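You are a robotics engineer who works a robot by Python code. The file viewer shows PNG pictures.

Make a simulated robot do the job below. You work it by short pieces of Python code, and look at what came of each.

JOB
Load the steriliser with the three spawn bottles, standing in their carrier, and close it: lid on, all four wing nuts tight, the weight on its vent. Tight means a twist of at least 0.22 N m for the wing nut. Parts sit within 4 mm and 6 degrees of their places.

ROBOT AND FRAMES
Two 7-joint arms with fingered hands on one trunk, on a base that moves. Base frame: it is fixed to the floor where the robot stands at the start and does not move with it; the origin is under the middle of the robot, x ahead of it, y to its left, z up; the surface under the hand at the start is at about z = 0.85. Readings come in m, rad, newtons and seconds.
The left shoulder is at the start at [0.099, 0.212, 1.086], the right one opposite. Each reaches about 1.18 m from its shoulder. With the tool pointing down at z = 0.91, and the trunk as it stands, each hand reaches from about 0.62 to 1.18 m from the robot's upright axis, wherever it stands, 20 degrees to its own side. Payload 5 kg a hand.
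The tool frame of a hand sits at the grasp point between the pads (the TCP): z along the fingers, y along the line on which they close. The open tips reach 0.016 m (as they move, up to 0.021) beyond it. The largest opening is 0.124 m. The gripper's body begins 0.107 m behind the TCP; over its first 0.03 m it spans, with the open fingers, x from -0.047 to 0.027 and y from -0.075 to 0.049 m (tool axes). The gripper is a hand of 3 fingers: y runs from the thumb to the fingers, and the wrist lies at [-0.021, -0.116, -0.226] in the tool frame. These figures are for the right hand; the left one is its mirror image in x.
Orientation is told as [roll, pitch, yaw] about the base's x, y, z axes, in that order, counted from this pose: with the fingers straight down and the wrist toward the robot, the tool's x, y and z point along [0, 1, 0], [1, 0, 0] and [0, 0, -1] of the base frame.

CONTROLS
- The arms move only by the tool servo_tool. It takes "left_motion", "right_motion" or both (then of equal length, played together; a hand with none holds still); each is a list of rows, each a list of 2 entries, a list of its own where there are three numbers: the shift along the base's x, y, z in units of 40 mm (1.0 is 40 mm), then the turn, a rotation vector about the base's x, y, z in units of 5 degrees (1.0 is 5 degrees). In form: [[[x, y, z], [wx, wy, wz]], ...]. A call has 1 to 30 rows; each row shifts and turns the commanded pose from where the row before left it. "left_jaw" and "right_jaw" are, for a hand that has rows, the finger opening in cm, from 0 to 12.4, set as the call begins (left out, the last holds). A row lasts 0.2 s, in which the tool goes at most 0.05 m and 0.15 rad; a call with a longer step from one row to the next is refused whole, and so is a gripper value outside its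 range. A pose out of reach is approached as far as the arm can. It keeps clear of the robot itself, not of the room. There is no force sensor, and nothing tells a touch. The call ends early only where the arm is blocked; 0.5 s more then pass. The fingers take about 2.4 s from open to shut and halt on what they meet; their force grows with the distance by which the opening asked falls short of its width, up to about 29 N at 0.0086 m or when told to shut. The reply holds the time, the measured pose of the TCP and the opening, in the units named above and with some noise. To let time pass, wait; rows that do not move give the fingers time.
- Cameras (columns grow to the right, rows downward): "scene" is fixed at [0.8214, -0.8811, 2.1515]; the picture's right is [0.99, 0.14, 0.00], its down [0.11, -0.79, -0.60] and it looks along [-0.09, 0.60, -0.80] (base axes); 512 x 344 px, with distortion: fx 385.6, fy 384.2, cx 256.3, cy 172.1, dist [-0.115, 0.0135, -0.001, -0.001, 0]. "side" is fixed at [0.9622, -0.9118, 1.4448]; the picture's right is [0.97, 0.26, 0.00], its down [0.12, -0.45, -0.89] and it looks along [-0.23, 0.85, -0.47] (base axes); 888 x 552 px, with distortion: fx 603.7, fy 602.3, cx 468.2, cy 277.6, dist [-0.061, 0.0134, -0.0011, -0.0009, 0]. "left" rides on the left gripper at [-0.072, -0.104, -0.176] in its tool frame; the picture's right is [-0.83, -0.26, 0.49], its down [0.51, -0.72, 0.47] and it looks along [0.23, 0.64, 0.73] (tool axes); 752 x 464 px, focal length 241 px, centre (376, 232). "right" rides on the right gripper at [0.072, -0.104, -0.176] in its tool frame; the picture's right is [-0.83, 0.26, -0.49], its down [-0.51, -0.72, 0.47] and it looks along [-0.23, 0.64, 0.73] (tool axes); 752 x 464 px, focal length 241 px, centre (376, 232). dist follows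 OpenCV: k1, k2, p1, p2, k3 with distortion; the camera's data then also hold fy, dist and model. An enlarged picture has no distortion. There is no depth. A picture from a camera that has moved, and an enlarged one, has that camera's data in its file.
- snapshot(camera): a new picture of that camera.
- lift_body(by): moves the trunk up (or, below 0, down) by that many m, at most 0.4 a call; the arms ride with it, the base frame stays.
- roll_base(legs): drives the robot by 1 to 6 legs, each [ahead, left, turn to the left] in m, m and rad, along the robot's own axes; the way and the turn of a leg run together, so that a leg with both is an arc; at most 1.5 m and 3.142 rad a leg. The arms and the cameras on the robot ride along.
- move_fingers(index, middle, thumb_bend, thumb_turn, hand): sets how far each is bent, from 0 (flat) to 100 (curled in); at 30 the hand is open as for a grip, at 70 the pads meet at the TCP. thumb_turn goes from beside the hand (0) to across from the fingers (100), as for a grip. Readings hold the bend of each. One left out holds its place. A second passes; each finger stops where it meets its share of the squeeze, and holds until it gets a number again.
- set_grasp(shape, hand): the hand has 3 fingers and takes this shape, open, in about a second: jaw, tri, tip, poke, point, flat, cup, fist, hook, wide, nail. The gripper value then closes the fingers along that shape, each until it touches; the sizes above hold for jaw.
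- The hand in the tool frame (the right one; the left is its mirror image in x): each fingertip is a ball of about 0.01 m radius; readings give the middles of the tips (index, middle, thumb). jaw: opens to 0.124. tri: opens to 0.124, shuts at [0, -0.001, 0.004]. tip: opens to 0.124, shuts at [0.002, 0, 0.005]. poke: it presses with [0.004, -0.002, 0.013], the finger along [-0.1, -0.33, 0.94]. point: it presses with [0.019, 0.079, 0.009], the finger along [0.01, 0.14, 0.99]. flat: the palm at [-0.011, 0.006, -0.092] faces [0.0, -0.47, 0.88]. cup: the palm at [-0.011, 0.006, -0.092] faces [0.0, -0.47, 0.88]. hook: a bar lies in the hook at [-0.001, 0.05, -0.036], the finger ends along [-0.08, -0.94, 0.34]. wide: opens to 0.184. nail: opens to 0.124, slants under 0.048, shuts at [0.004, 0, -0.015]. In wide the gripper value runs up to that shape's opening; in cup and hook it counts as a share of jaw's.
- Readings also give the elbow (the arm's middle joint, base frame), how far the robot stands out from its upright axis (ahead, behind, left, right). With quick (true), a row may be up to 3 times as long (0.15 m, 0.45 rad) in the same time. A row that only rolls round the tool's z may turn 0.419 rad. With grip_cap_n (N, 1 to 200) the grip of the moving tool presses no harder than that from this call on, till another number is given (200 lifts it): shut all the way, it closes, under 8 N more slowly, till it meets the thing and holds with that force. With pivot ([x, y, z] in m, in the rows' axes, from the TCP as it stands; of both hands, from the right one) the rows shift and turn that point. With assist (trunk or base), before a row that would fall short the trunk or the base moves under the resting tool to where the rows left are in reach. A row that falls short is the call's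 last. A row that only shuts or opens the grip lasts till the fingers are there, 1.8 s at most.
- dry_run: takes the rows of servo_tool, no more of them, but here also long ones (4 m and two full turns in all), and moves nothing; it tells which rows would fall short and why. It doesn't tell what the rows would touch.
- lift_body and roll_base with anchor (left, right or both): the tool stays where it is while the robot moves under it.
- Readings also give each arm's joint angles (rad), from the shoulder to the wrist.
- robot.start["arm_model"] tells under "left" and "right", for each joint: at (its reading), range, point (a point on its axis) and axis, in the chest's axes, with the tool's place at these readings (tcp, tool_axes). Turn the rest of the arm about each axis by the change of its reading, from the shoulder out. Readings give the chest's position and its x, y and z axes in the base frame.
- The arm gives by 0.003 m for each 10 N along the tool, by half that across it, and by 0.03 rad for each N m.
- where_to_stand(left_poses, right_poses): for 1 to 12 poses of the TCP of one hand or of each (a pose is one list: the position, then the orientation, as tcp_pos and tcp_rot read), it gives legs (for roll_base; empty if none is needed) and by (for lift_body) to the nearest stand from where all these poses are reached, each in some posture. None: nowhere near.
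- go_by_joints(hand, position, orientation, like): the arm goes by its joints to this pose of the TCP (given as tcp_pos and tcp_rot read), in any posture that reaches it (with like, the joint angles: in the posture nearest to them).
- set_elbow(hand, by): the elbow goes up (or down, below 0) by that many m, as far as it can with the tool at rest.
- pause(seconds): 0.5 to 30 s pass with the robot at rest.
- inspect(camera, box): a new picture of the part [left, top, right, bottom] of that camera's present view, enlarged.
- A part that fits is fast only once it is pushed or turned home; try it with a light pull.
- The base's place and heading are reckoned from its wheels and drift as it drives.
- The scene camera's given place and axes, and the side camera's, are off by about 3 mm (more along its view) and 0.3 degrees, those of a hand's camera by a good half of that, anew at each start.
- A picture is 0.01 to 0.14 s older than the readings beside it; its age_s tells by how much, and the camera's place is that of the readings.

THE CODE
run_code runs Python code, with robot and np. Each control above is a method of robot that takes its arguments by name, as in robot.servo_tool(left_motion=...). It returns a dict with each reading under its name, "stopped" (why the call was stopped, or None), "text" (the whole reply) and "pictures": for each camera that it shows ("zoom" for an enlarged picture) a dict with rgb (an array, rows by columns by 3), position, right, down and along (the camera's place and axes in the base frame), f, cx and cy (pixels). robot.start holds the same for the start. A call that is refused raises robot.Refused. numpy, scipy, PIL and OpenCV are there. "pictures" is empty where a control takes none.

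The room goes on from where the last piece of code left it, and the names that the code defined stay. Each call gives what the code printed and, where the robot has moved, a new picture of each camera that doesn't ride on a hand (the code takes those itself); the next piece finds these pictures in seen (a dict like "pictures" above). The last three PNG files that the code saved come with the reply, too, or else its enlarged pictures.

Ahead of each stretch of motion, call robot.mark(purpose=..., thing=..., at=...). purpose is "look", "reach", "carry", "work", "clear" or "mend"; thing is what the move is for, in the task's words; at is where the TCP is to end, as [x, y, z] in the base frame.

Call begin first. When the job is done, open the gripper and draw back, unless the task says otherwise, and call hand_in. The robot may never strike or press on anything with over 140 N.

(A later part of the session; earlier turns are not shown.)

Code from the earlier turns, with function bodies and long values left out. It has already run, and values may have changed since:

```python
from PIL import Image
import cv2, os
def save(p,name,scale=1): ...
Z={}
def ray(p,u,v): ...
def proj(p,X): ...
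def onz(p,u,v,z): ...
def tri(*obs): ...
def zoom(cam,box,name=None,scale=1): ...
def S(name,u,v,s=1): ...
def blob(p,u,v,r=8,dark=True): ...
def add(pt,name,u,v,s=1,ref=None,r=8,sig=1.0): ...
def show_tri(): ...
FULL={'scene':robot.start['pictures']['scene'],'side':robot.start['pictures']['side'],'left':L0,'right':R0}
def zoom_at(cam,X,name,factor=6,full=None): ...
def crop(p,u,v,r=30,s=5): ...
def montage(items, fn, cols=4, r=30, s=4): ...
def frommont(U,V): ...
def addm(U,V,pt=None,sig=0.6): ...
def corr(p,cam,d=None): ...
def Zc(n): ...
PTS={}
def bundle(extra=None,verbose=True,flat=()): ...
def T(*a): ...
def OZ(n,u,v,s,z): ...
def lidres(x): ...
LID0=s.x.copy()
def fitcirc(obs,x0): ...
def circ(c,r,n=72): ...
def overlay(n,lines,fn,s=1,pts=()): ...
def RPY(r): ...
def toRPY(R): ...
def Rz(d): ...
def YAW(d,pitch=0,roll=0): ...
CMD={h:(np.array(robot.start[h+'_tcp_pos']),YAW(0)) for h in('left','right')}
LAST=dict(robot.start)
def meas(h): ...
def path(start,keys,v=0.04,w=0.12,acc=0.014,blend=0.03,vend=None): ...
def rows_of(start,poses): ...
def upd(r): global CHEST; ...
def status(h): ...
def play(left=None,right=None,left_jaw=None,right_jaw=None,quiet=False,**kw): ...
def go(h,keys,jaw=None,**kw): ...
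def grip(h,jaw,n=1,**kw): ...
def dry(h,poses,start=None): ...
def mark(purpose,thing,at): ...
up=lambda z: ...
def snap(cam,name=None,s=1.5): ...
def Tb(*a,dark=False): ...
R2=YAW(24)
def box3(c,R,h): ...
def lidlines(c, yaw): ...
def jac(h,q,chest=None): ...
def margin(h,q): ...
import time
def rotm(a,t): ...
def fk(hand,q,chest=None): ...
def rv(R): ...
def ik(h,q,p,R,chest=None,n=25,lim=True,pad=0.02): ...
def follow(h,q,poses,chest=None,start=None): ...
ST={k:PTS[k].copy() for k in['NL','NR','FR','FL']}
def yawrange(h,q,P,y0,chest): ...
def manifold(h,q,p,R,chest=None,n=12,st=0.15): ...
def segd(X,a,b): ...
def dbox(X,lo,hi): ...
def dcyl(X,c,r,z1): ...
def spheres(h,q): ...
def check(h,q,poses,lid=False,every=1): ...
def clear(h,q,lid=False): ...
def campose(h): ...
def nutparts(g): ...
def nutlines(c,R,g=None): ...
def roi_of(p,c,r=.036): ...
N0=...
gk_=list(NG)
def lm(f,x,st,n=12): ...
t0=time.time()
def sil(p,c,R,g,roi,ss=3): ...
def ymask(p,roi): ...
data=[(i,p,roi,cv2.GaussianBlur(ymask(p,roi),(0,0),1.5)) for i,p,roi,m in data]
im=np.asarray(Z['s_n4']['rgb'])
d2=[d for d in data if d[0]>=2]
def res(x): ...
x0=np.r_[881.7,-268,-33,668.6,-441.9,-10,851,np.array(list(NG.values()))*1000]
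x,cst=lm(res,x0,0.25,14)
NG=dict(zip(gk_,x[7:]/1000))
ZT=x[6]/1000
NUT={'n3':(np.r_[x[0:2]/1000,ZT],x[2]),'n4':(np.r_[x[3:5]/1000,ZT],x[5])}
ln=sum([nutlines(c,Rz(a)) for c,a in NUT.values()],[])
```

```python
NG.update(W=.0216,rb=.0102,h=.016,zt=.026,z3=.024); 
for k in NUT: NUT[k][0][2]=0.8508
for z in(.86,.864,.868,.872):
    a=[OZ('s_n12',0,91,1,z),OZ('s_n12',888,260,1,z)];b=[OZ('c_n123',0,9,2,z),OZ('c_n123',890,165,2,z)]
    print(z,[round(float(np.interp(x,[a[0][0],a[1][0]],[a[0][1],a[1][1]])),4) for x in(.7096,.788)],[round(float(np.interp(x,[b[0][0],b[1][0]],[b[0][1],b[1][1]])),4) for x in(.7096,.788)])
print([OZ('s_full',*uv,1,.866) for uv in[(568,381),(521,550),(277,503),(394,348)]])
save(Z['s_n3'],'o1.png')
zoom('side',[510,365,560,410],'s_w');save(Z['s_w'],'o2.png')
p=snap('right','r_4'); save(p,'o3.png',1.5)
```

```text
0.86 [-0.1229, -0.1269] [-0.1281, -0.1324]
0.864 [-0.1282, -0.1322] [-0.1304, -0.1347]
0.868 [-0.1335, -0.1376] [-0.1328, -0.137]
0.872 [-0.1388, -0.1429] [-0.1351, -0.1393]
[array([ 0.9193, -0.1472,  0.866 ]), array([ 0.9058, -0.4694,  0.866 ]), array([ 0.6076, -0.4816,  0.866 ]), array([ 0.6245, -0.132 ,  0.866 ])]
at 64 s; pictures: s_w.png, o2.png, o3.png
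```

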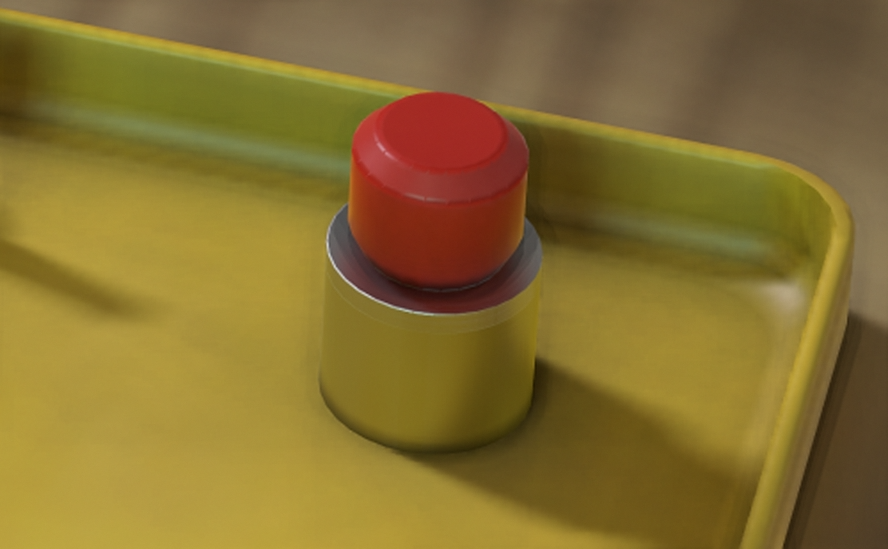

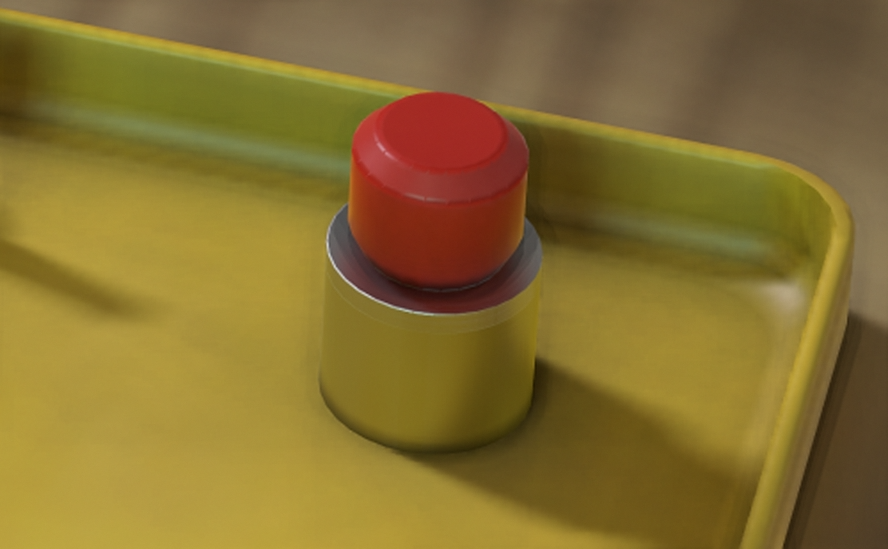

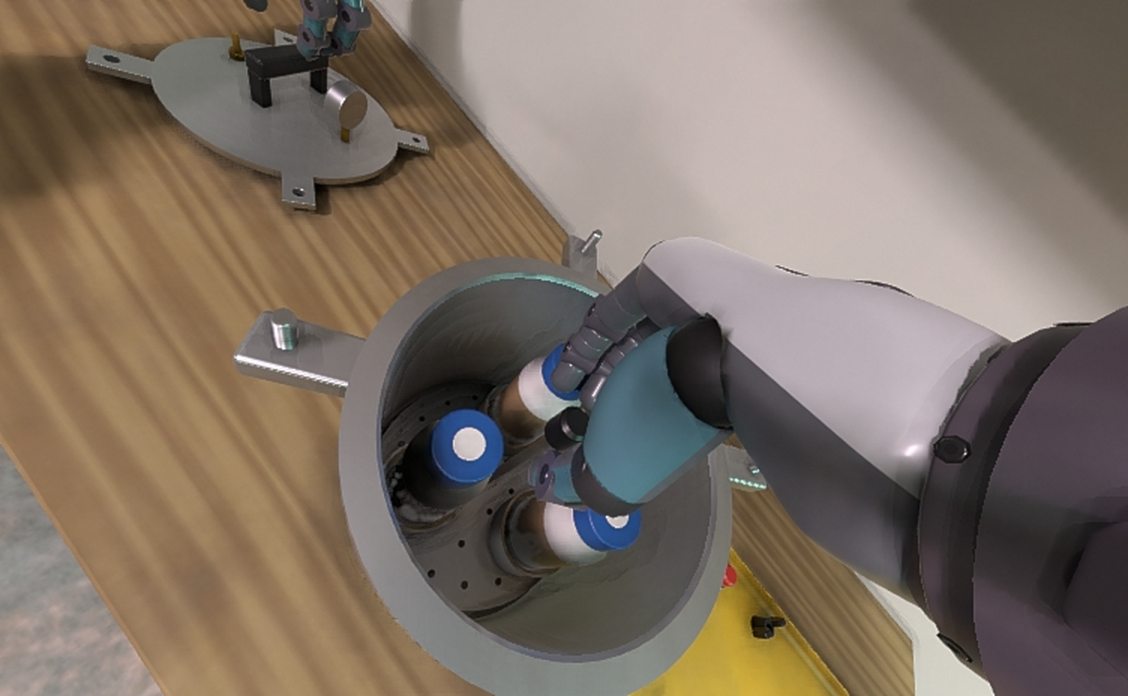

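```python
pl_=snap('left','l_5')
ln=lidlines(LID0[:3],np.degrees(LID0[3])-135)
overlay('l_5',ln,'o1.png',1.5)
LH=[LID0[:3]+.1423*np.array([np.cos(LID0[3]+i*np.pi/2),np.sin(LID0[3]+i*np.pi/2),0]) for i in range(4)]
items=[]
for i,X in enumerate(LH):
    for cam in('left','right'):
        u,v=proj(FULL[cam],X)[0]
        if 5<u<747 and 5<v<459:
            n=f'{cam[0]}_LH{i}_5'; zoom_at(cam,X,n,4); items.append((f'LH{i+1} {cam}',n,X))
for k in('NL','FL','FR'):
    n=f'r_{k}_5'; zoom_at('right',ST[k],n,4); items.append((k+' right',n,ST[k]))
montage(items,'m.png',cols=4,r=48,s=3)
```

```text
at 64 s; pictures: o1.png, m.png
```

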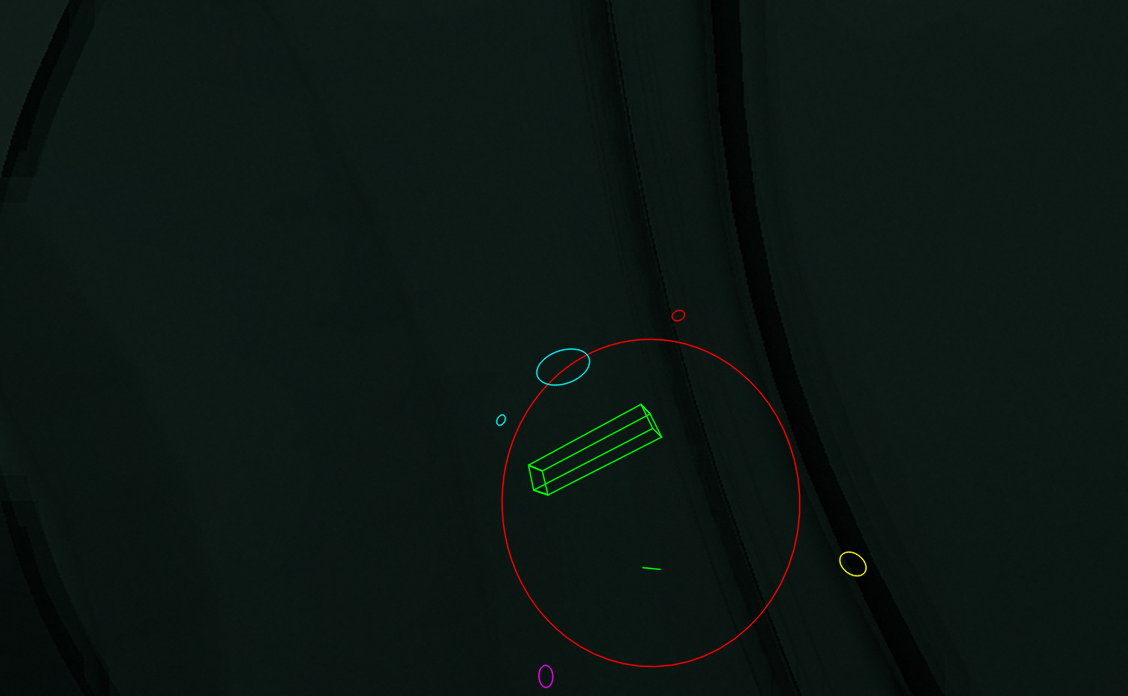

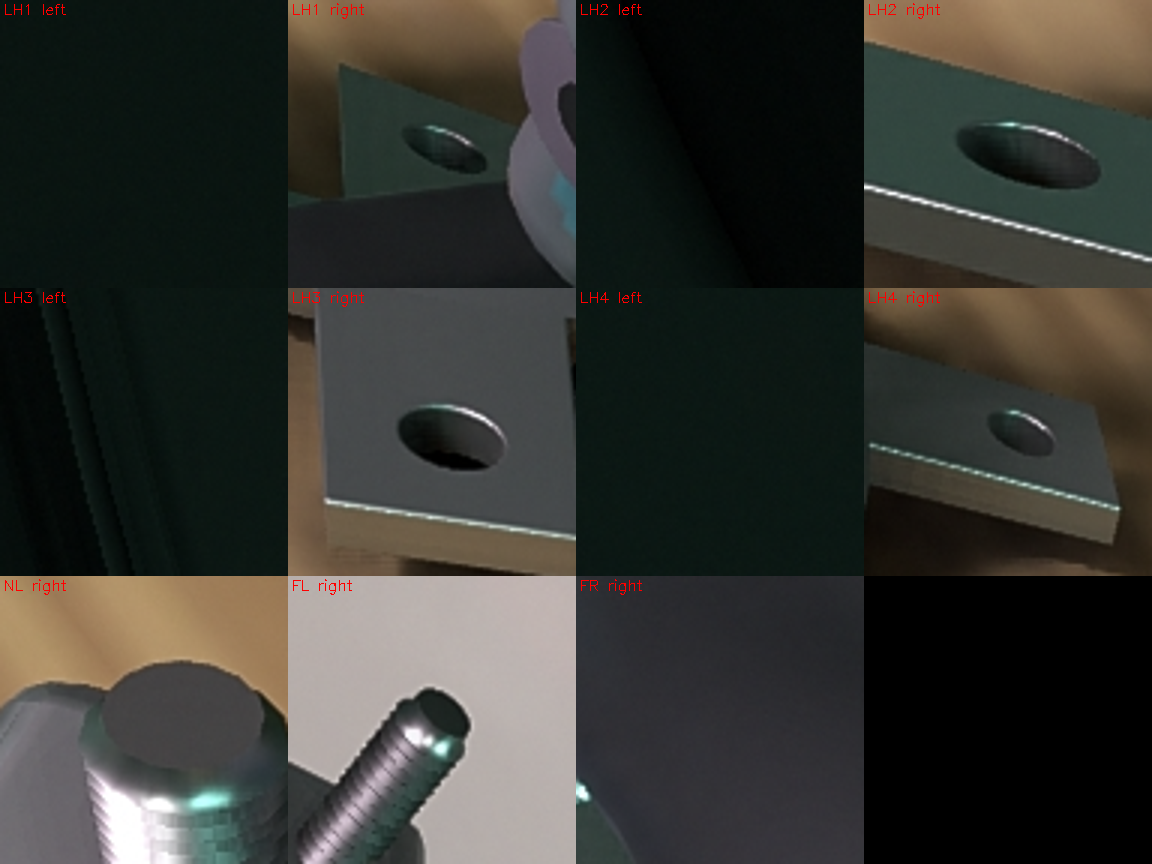

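```python
for U,V in [(444,149),(1029,156),(453,438),(1021,433),(184,715),(444,714)]: addm(U,V)
for k,l in {'LH3':[('c_lid',345,590,2)],'LH4':[('s_lid',685,437.5,1)],'LH2':[('l_lid',317,384,1)]}.items():
    for n,u,v,s in l: add(k,n,u,v,s,sig=0.8)
FLAT=[['NL','NR','FL','FR'],['h%d'%i for i in range(1,14)],['B1','B2','B3'],['LH1','LH2','LH3','LH4']]
bundle(flat=FLAT)
def square(keys):
    P=np.array([PTS[k] for k in keys]);c=P.mean(0);d=P-c
    a=np.angle(np.sum(np.exp(4j*np.arctan2(d[:,1],d[:,0]))))/4
    return c,np.linalg.norm(d[:,:2],axis=1),np.degrees(a)%90
print(square(FLAT[0]),square(FLAT[3]))
```

```text
cost 6.046452731468005 79
scene [-0.2435 -1.9084  2.2951] [-0.2141 -0.0807 -0.1263]
side [ 1.1216  0.8175 -3.3883] [-0.0338 -0.0029 -0.001 ]
left [ 0.0872 -0.8395  0.01  ] [ 0.0217 -0.1068  0.0922]
right [-0.6016  0.4324 -0.4629] [-0.0411 -0.078   0.1125]
h1 [ 0.7442 -0.2137  0.8734] [('c', 0.01), ('r', 0.02), ('l', 0.05)]
h2 [ 0.7281 -0.2379  0.8734] [('c', 0.03), ('s', 0.04), ('r', 0.02), ('l', 0.06)]
h3 [ 0.7387 -0.2691  0.8734] [('c', 0.01), ('s', 0.02), ('r', 0.01), ('l', 0.12)]
h4 [ 0.7501 -0.2934  0.8734] [('c', 0.02), ('s', 0.02), ('l', 0.06)]
h5 [ 0.7673 -0.3216  0.8734] [('c', 0.05), ('s', 0.03), ('r', 0.02), ('l', 0.05)]
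h6 [ 0.7801 -0.3476  0.8734] [('c', 0.1), ('s', 0.04), ('r', 0.04), ('l', 0.05)]
h7 [ 0.6438 -0.2842  0.8734] [('c', 0.04), ('s', 0.03), ('r', 0.01)]
h8 [ 0.6462 -0.3119  0.8734] [('c', 0.03), ('s', 0.03), ('r', 0.03)]
h9 [ 0.658  -0.3371  0.8734] [('c', 0.04), ('s', 0.03), ('r', 0.02)]
h10 [ 0.6776 -0.3567  0.8734] [('c', 0.06), ('s', 0.03), ('r', 0.02)]
h11 [ 0.6797 -0.2605  0.8734] [('c', 0.02), ('r', 0.01), ('l', 0.05)]
h12 [ 0.7189 -0.3443  0.8734] [('c', 0.04), ('r', 0.03)]
h13 [ 0.7718 -0.2685  0.8734] [('c', 0.03), ('r', 0.01), ('l', 0.04)]
B1 [ 0.7514 -0.4444  0.9899] [('c', 0.03), ('s', 0.02)]
B2 [ 0.8368 -0.4391  0.9899] [('c', 0.04), ('s', 0.02), ('r', 0.04)]
B3 [ 0.868  -0.3453  0.9898] [('c', 0.09), ('s', 0.05), ('r', 0.01), ('l', 0.02)]
NL [0.649  0.1886 1.0635] [('s', 0.04), ('c', 0.27), ('l', 0.05), ('r', 0.02)]
NR [ 0.6257 -0.0117  1.0636] [('s', 0.02), ('c', 0.29), ('l', 0.06)]
FR [ 0.8257 -0.0347  1.0636] [('s', 0.09), ('c', 0.34), ('l', 0.06), ('r', 0.08)]
FL [0.8489 0.1652 1.0636] [('s', 0.02), ('c', 0.07), ('l', 0.06), ('r', 0.06), ('r', 0.03)]
LH1 [0.9202 0.6868 0.8631] [('c', 0.35), ('s', 0.12), ('l', 0.35), ('r', 0.22)]
VENT [0.8334 0.6278 0.8973] [('c', 0.46), ('l', 0.69)]
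LH2 [0.7278 0.6268 0.8631] [('r', 0.06), ('l', 0.13)]
LH3 [0.7879 0.4346 0.8631] [('r', 0.12), ('c', 0.25)]
LH4 [0.9802 0.4945 0.8631] [('r', 0.07), ('s', 0.03)]
(array([0.7373, 0.0768, 1.0636]), array([0.1424, 0.1425, 0.1423, 0.1423]), np.float64(38.37253862522138)) (array([0.854 , 0.5607, 0.8631]), array([0.1425, 0.1425, 0.1424, 0.1424]), np.float64(62.32854127523886))
at 64 s; pictures: none, as the robot has not moved
```

```python
ST={k:PTS[k].copy() for k in['NL','NR','FR','FL']}
POT=np.r_[square(FLAT[0])[0][:2],1.043]; PYAW=38.37-45; LIDC=square(FLAT[3])[0]; LYAW=62.33-135
zoom('side',[270,470,420,552],'s_r4'); save(Z['s_r4'],'o1.png'); save(Z['c_n4'],'o2.png',2)
c4,a4=NUT['n4']; R4=YAW(a4+90)
NOFF=np.array([-0.0038,0.0,0.0])
gn=c4+up(0.0135+0.0045)-R4@NOFF
p0=CMD['right'][0]
pr=path(CMD['right'],[(p0+up(.085),R2,0.03,0.03),(np.array([.715,-.13,1.11]),YAW(42),0.045,0.06),(gn+up(.07),R4,0.045,0.03),(gn+up(.035),R4,0.02)],acc=0.012)
qR=np.array(LAST['right_joint angles']); qs=check('right',qR,pr+[(gn,R4)]); print(len(pr)); dry('right',pr+[(gn,R4)])
```

```text
right ik err 0.0002 margin 0.421 {'shelf': 0.182, 'table': 0.154, 'pot': 0.098} qend [ 1.6896  1.3074 -0.9337  1.6836  2.0275 -1.4146 -1.0867] elbow [ 0.2424 -0.6666  1.031 ]
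20
every row is in reach
right fingertips at the last pose, as now bent (base frame): [[0.663, -0.412, 0.864], [0.685, -0.415, 0.864], [0.661, -0.473, 0.865]]
at 64 s; pictures: scene, side, s_r4.png, o1.png, o2.png
```

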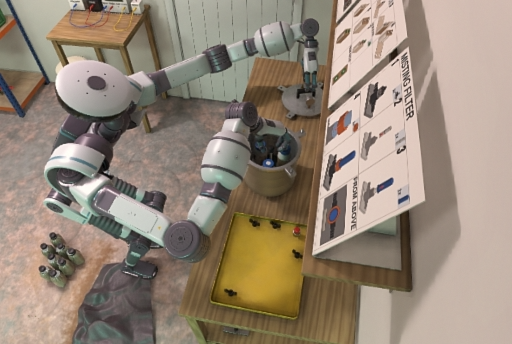

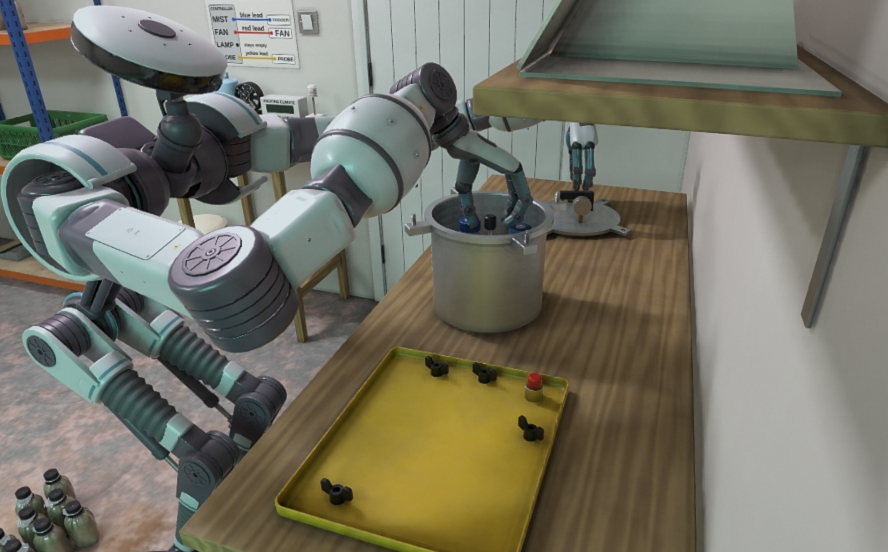

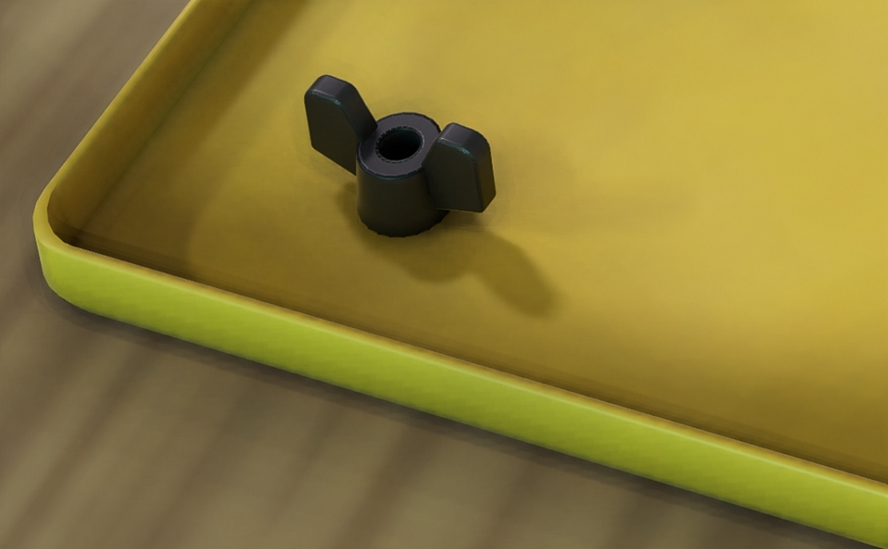

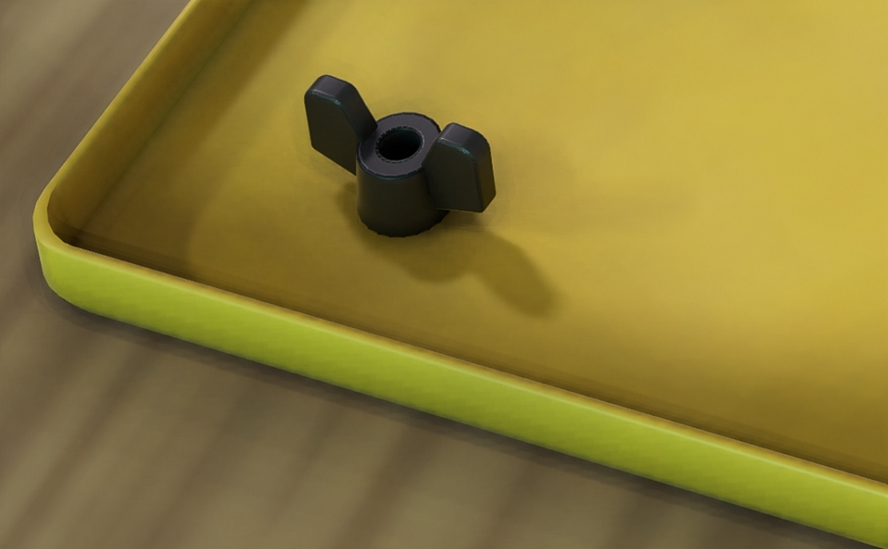

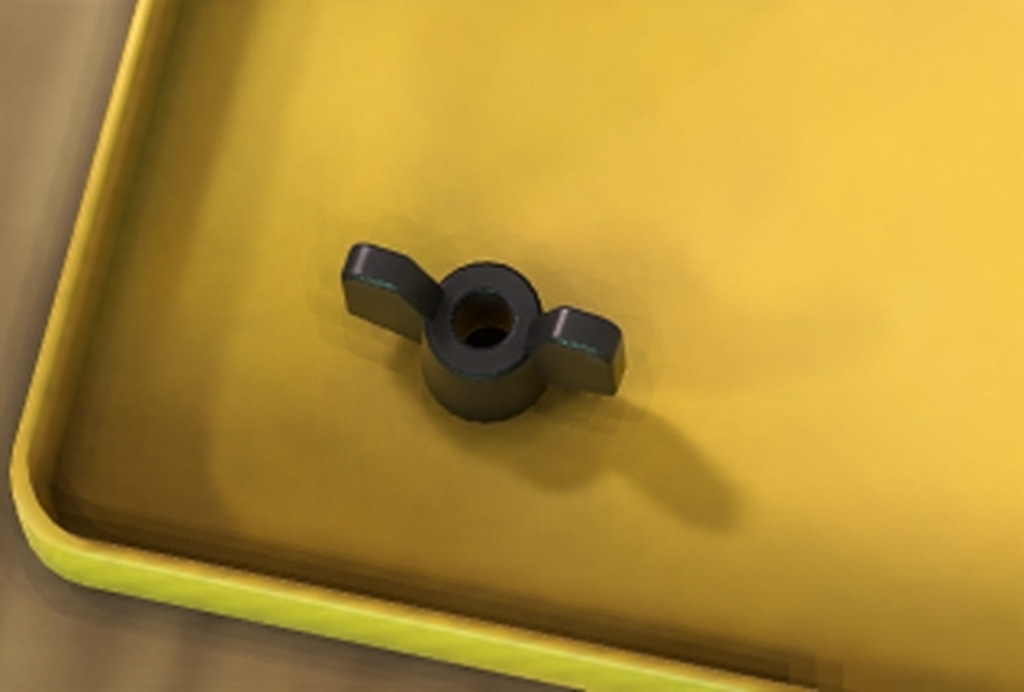

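```python
print(OZ('s_r4',330,322,1,.867))
mark('reach','wing nut',gn)
play(right=pr,right_jaw=3.2)
RL=YAW(LYAW); gl=np.r_[LIDC[:2],0.9212]+RL@np.array([-0.002,0,0])+[0,0.0006,0.001]
mark('reach','lid',gl)
go('left',[(gl,RL,0.014)])
zoom('side',[530,160,650,245],'s_lid'); zoom('scene',[270,70,330,122],'c_lid')
ln=lidlines(LIDC,LYAW)
overlay('s_lid',ln,'o1.png',1.3);overlay('c_lid',ln,'o2.png',2)
zoom('scene',[228,115,312,180],'c_in');overlay('c_in',[circ(POT,.1163),circ(POT-up(.005),.011)],'o3.png',2)
```

```text
[ 0.6758 -0.488   0.867 ]
t=68.6 right pos [ 0.6655 -0.4427  0.9033] rpy [ 0.2 -0.1 80.9] err mm [ 0.3  0.  -0.5] deg [0.15 0.21 0.01] w 0.0308 bend [59.0, 59.0, 60.0, 100.0] q [1.726, 1.295, -0.901, 1.674, 2.033, -1.475, -1.052] elbow [0.2508, -0.6627, 1.0381] stopped None
t=69.7 left pos [0.8519 0.5618 0.9217] rpy [  0.1   0.  -72.8] err mm [-0.2  1.1 -0.5] deg [ 0.02 -0.05 -0.1 ] w 0.0455 bend [55.0, 55.0, 55.0, 100.0] q [1.983, 0.874, -0.841, 0.799, 1.716, -1.737, -1.321] elbow [0.4232, 0.5621, 1.0369] stopped None
at 70 s; pictures: scene, side, o2.png, c_in.png, o3.png
```

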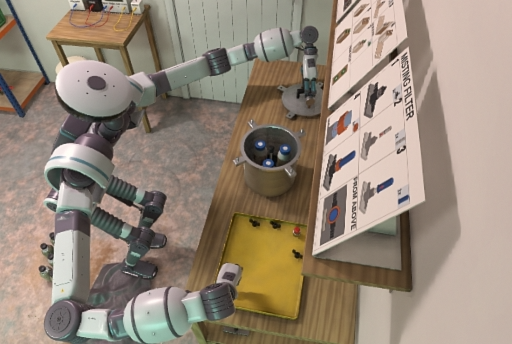

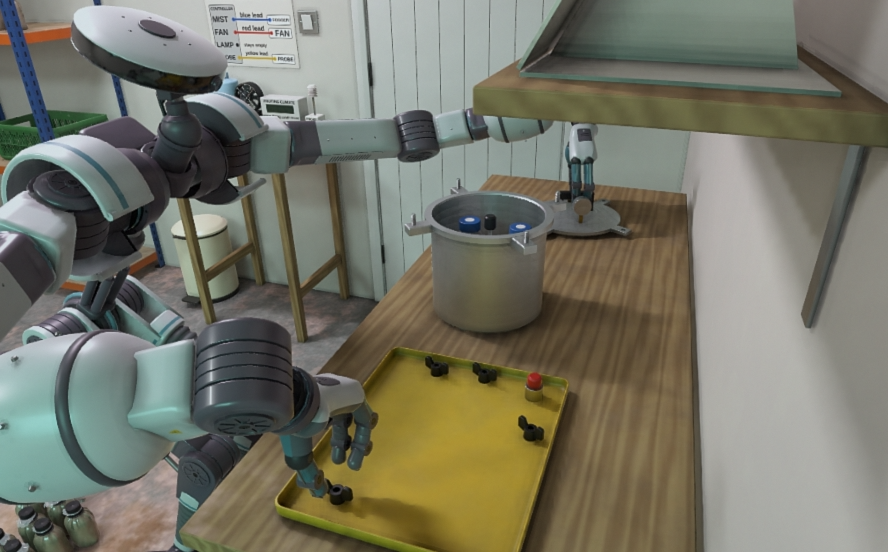

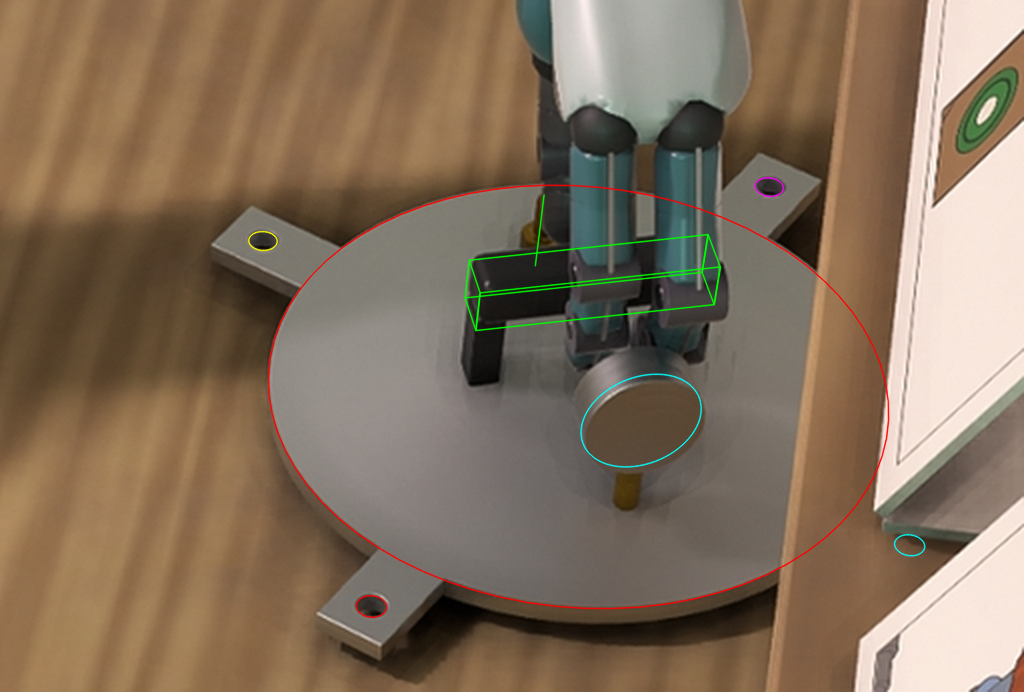

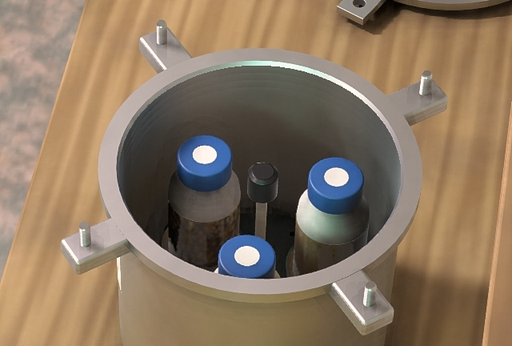

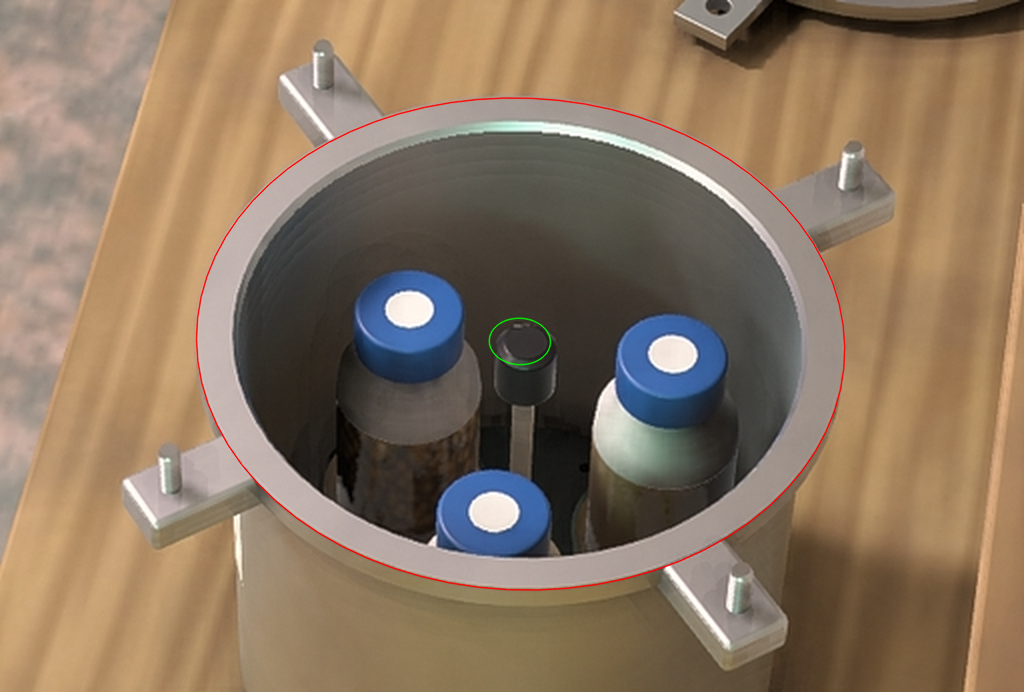

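```python
zoom('side',[420,185,560,255],'s_in'); save(Z['s_in'],'o1.png',1)
print([OZ('c_in',u,v,2,1.0125) for u,v in[(409,309),(673,354),(493,512)]],OZ('c_in',526,343,2,1.0392))
```

```text
[array([0.693 , 0.1083, 1.0125]), array([0.792 , 0.1006, 1.0125]), array([0.7359, 0.0176, 1.0125])] [0.7399 0.0752 1.0392]
at 70 s; pictures: s_in.png, o1.png
```

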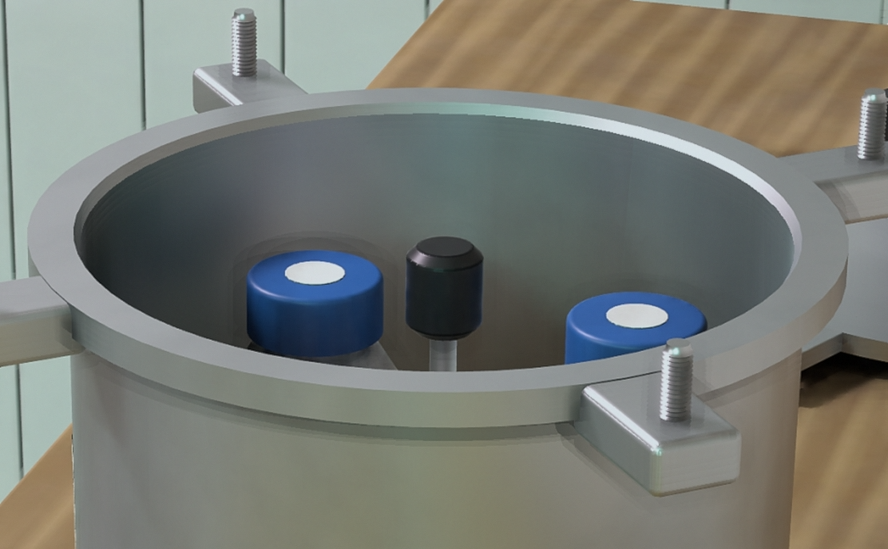

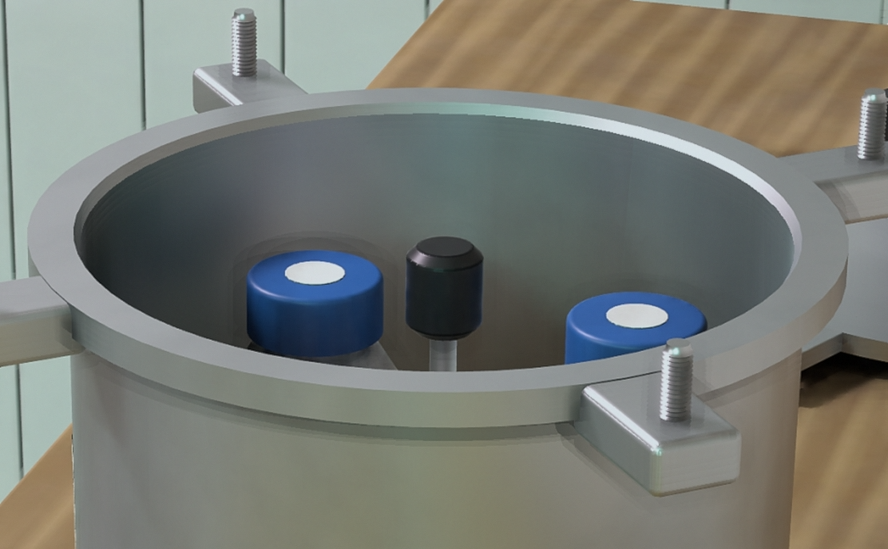

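```python
print(T(('s_in',444,247,1),('c_in',526,343,2)),Tb(('s_in',315,272,1,36),('c_in',409,309,2,16)),Tb(('s_in',637,315,1,36),('c_in',673,354,2,16)),POT)
print('stud base',T(('s_rim',686,418,1),('c_rim',737,608,2)))
```

```text
(array([0.7396, 0.0769, 1.0371]), array([0.1119, 0.1119])) (array([0.6928, 0.1089, 1.0117]), array([0.0732, 0.0732])) (array([0.7917, 0.1013, 1.0118]), array([0.0909, 0.0909])) [0.7373 0.0768 1.043 ]
stud base (array([ 0.8258, -0.0364,  1.0439]), array([0.1501, 0.1501]))
at 70 s; pictures: none, as the robot has not moved
```

```python
grip('left',0,grip_cap_n=200); print(LAST['left_fingertips'])
pL,RLc=CMD['left']; HL=RLc.T@(LIDC-pL)      # lid top centre in the tool frame
RP=YAW(PYAW); seat=np.r_[POT[:2],1.0495]; tl=seat-RP@HL
pl=path(CMD['left'],[(pL+up(.07),RL,0.025,0.04),(np.array([.80,.47,1.165]),YAW(-58),0.04,0.06),(tl+up(.06),RP,0.04,0.025),(tl+up(.028),RP,0.012)],acc=0.009,w=0.1)
qL=np.array(LAST['left_joint angles']); qs=check('left',qL,pl+[(tl,RP)]); print(len(pl))
cs=np.array([p+R@HL for p,R in pl]); print(np.c_[cs,np.linalg.norm(cs[:,:2]-POT[:2],axis=1)][5:16])
dry('left',pl+[(tl,RP)])
```

```text
t=71.5 left pos [0.8531 0.5598 0.9201] rpy [  0.2  -0.1 -72.9] err mm [ 1.  -0.9 -2.1] deg [-0.   -0.18 -0.21] w 0.019 bend [65.0, 64.0, 64.0, 100.0] q [1.981, 0.873, -0.841, 0.799, 1.717, -1.737, -1.323] elbow [0.4232, 0.5621, 1.0369] stopped None
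[[-0.0095, 0.0185, 0.0046], [0.0143, 0.0188, 0.0052], [-0.0004, -0.0179, 0.0036]]
left ik err 0.0002 margin 0.196 {'shelf': 0.073, 'table': 0.148, 'pot': 0.131} qend [ 2.2389  0.6517 -1.0581  1.9159  1.1884 -1.7613  1.0018] elbow [0.4978 0.4762 1.1195]
24
[[0.8367 0.5307 0.9906 0.4646]
 [0.8266 0.5132 1.024  0.4454]
 [0.8165 0.4958 1.0574 0.4264]
 [0.8071 0.4743 1.0845 0.4036]
 [0.799  0.4461 1.1008 0.3744]
 [0.7922 0.411  1.1064 0.3387]
 [0.7859 0.3726 1.1068 0.2998]
 [0.7796 0.3342 1.1072 0.2608]
 [0.7733 0.2958 1.1075 0.2219]
 [0.767  0.2574 1.1079 0.183 ]
 [0.7607 0.2189 1.1082 0.144 ]]
every row is in reach
left fingertips at the last pose, as now bent (base frame): [[0.754, 0.063, 1.103], [0.757, 0.087, 1.102], [0.719, 0.077, 1.104]]
at 72 s; pictures: scene, side
```

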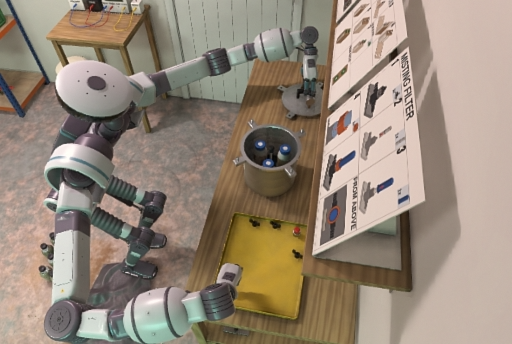

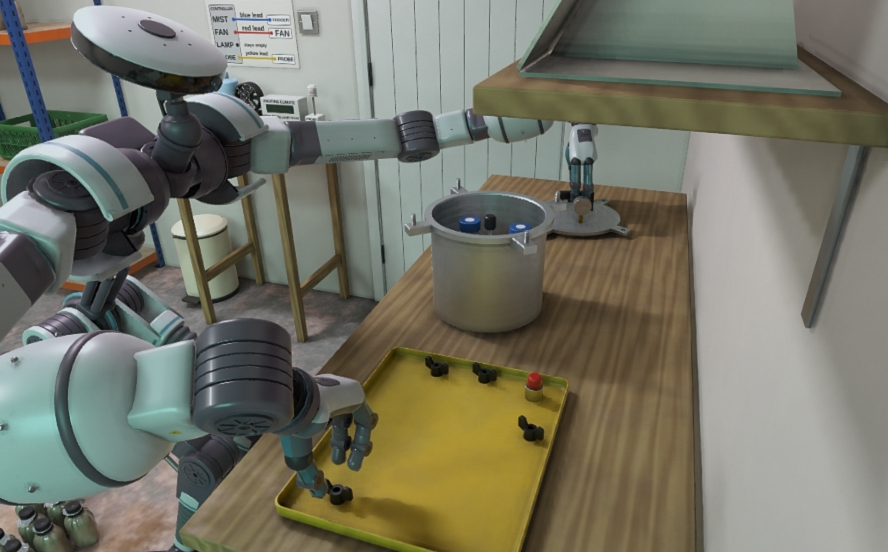

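```python
mark('carry','lid',tl)
go('left',[(pL+up(.035),RL,0.014)]); print(LAST['left_fingertips'])
c=CMD['left'][0]+RL@HL
zoom('side',[530,145,650,245],'s_lid'); zoom('scene',[270,65,330,122],'c_lid')
ln=lidlines(c,LYAW)
overlay('s_lid',ln,'o1.png',1.3);overlay('c_lid',ln,'o2.png',2)
```

```text
t=73.5 left pos [0.8513 0.5611 0.9557] rpy [  0.2   0.1 -72.8] err mm [-0.8  0.4 -1.5] deg [ 0.11 -0.15 -0.15] w 0.0167 bend [65.0, 64.0, 65.0, 100.0] q [2.035, 0.862, -0.831, 0.784, 1.696, -1.782, -1.299] elbow [0.4294, 0.5575, 1.0562] stopped None
[[-0.008, 0.0191, 0.0049], [0.0143, 0.0188, 0.0052], [-0.0004, -0.0179, 0.0036]]
at 73 s; pictures: scene, side, c_lid.png, o1.png, o2.png
```

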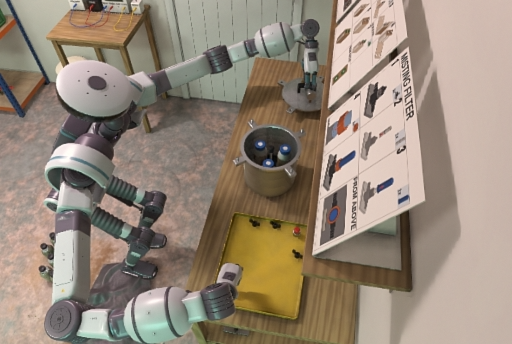

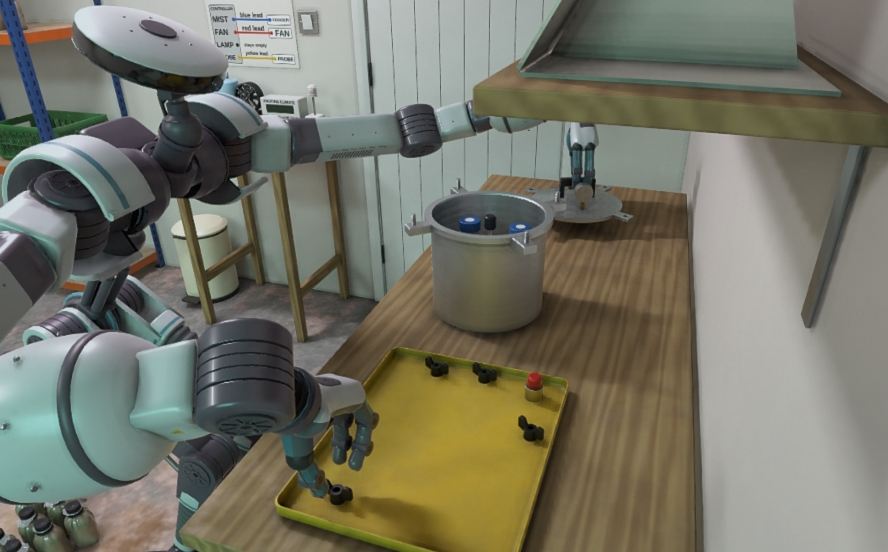

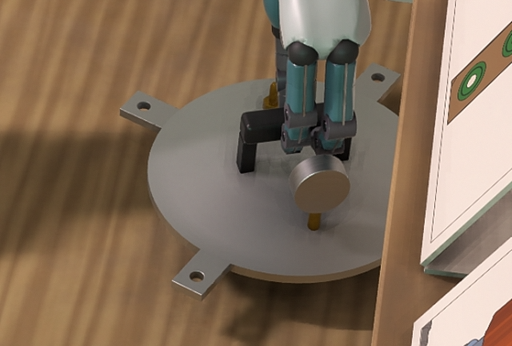

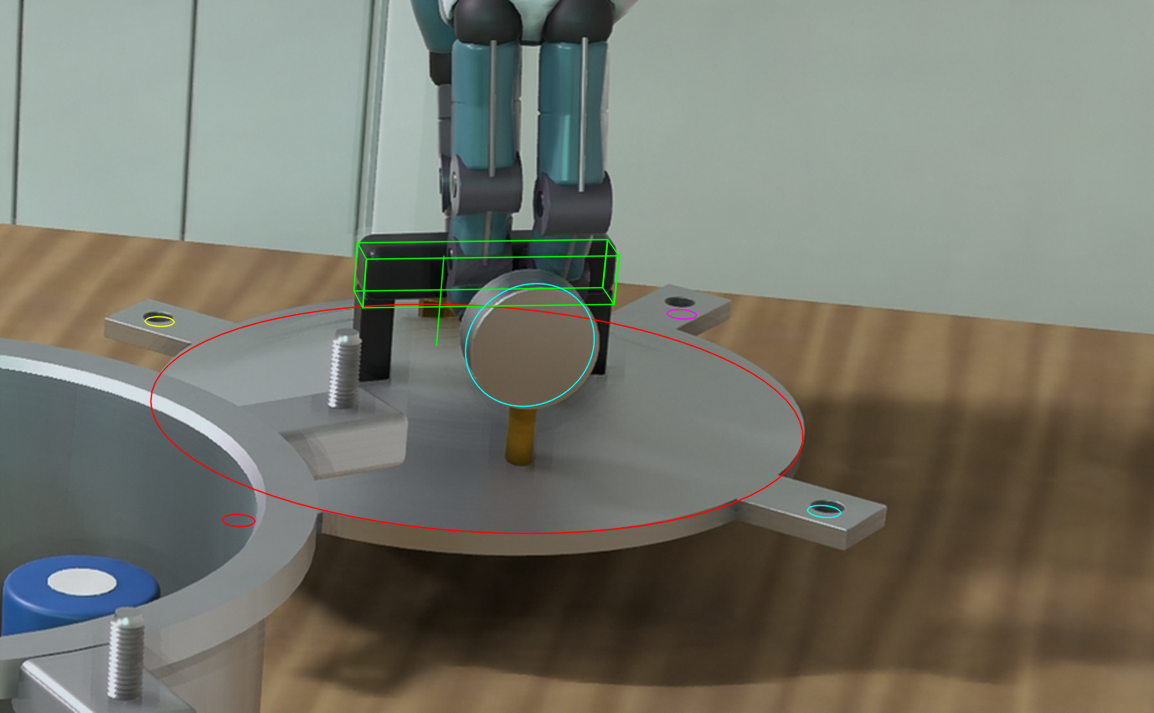

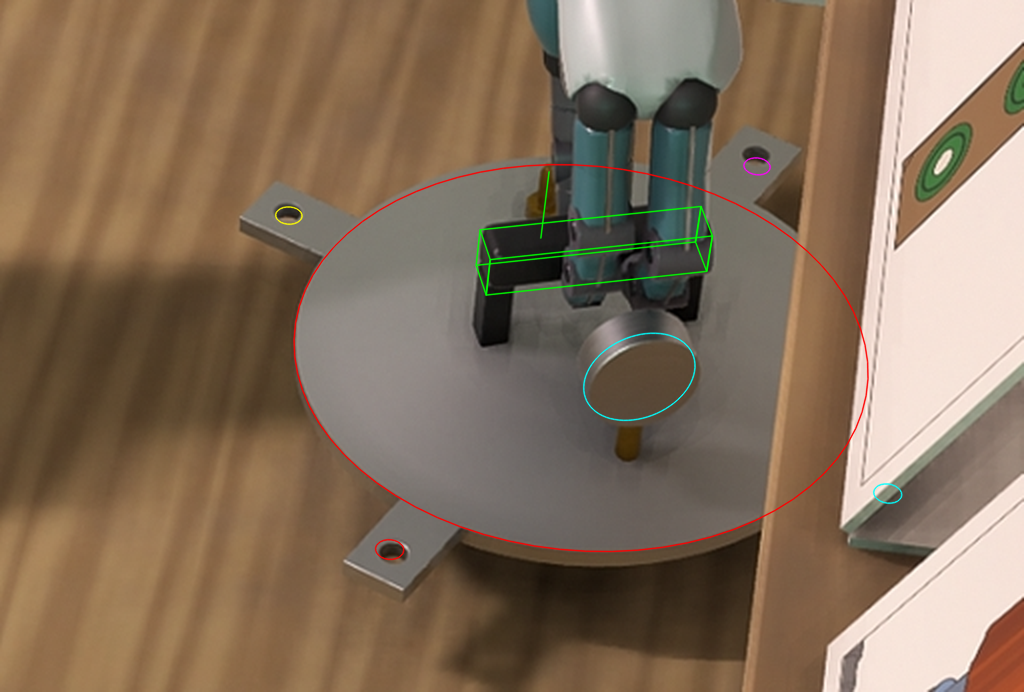

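```python
pl=path(CMD['left'],[(pL+up(.08),RL,0.025,0.02),(np.array([.80,.47,1.165]),YAW(-58),0.04,0.06),(tl+up(.06),RP,0.04,0.025),(tl+up(.03),RP,0.012)],acc=0.009,w=0.1)
play(left=pl); print(LAST['left_fingertips'])
c=CMD['left'][0]+RP@HL
def holes(c,R): return [np.array(c)+R@Rz(45+90*i)@[.1424,0,0] for i in range(4)]   # FL,NL,NR,FR for R=Rz(PYAW)
snap('left','l_6'); snap('right','r_6')
items=[]
for k,X in zip(['FL','NL','NR','FR'],holes(c,Rz(PYAW))):
    for cam in('side','scene','left'):
        n=f'{cam[0] if cam!="scene" else "c"}_{k}_6'; zoom_at(cam,X,n,6 if cam!='left' else 3); items.append((f'{k} {cam}',n,X))
montage(items,'m.png',cols=3,r=50,s=3)
overlay('l_6',lidlines(c,PYAW),'o1.png',1.5)
```

```text
t=79.1 left pos [0.7363 0.0747 1.137 ] rpy [-0.2  0.1 -6.9] err mm [-0.2 -0.4 -1.6] deg [-0.16  0.13 -0.3 ] w 0.0167 bend [65.0, 64.0, 65.0, 100.0] q [2.279, 0.637, -1.051, 1.881, 1.22, -1.778, 0.986] elbow [0.4986, 0.4692, 1.1382] stopped None
[[-0.008, 0.0176, 0.0047], [0.0143, 0.0188, 0.0052], [-0.0004, -0.0179, 0.0036]]
at 79 s; pictures: scene, side, m.png, o1.png
```

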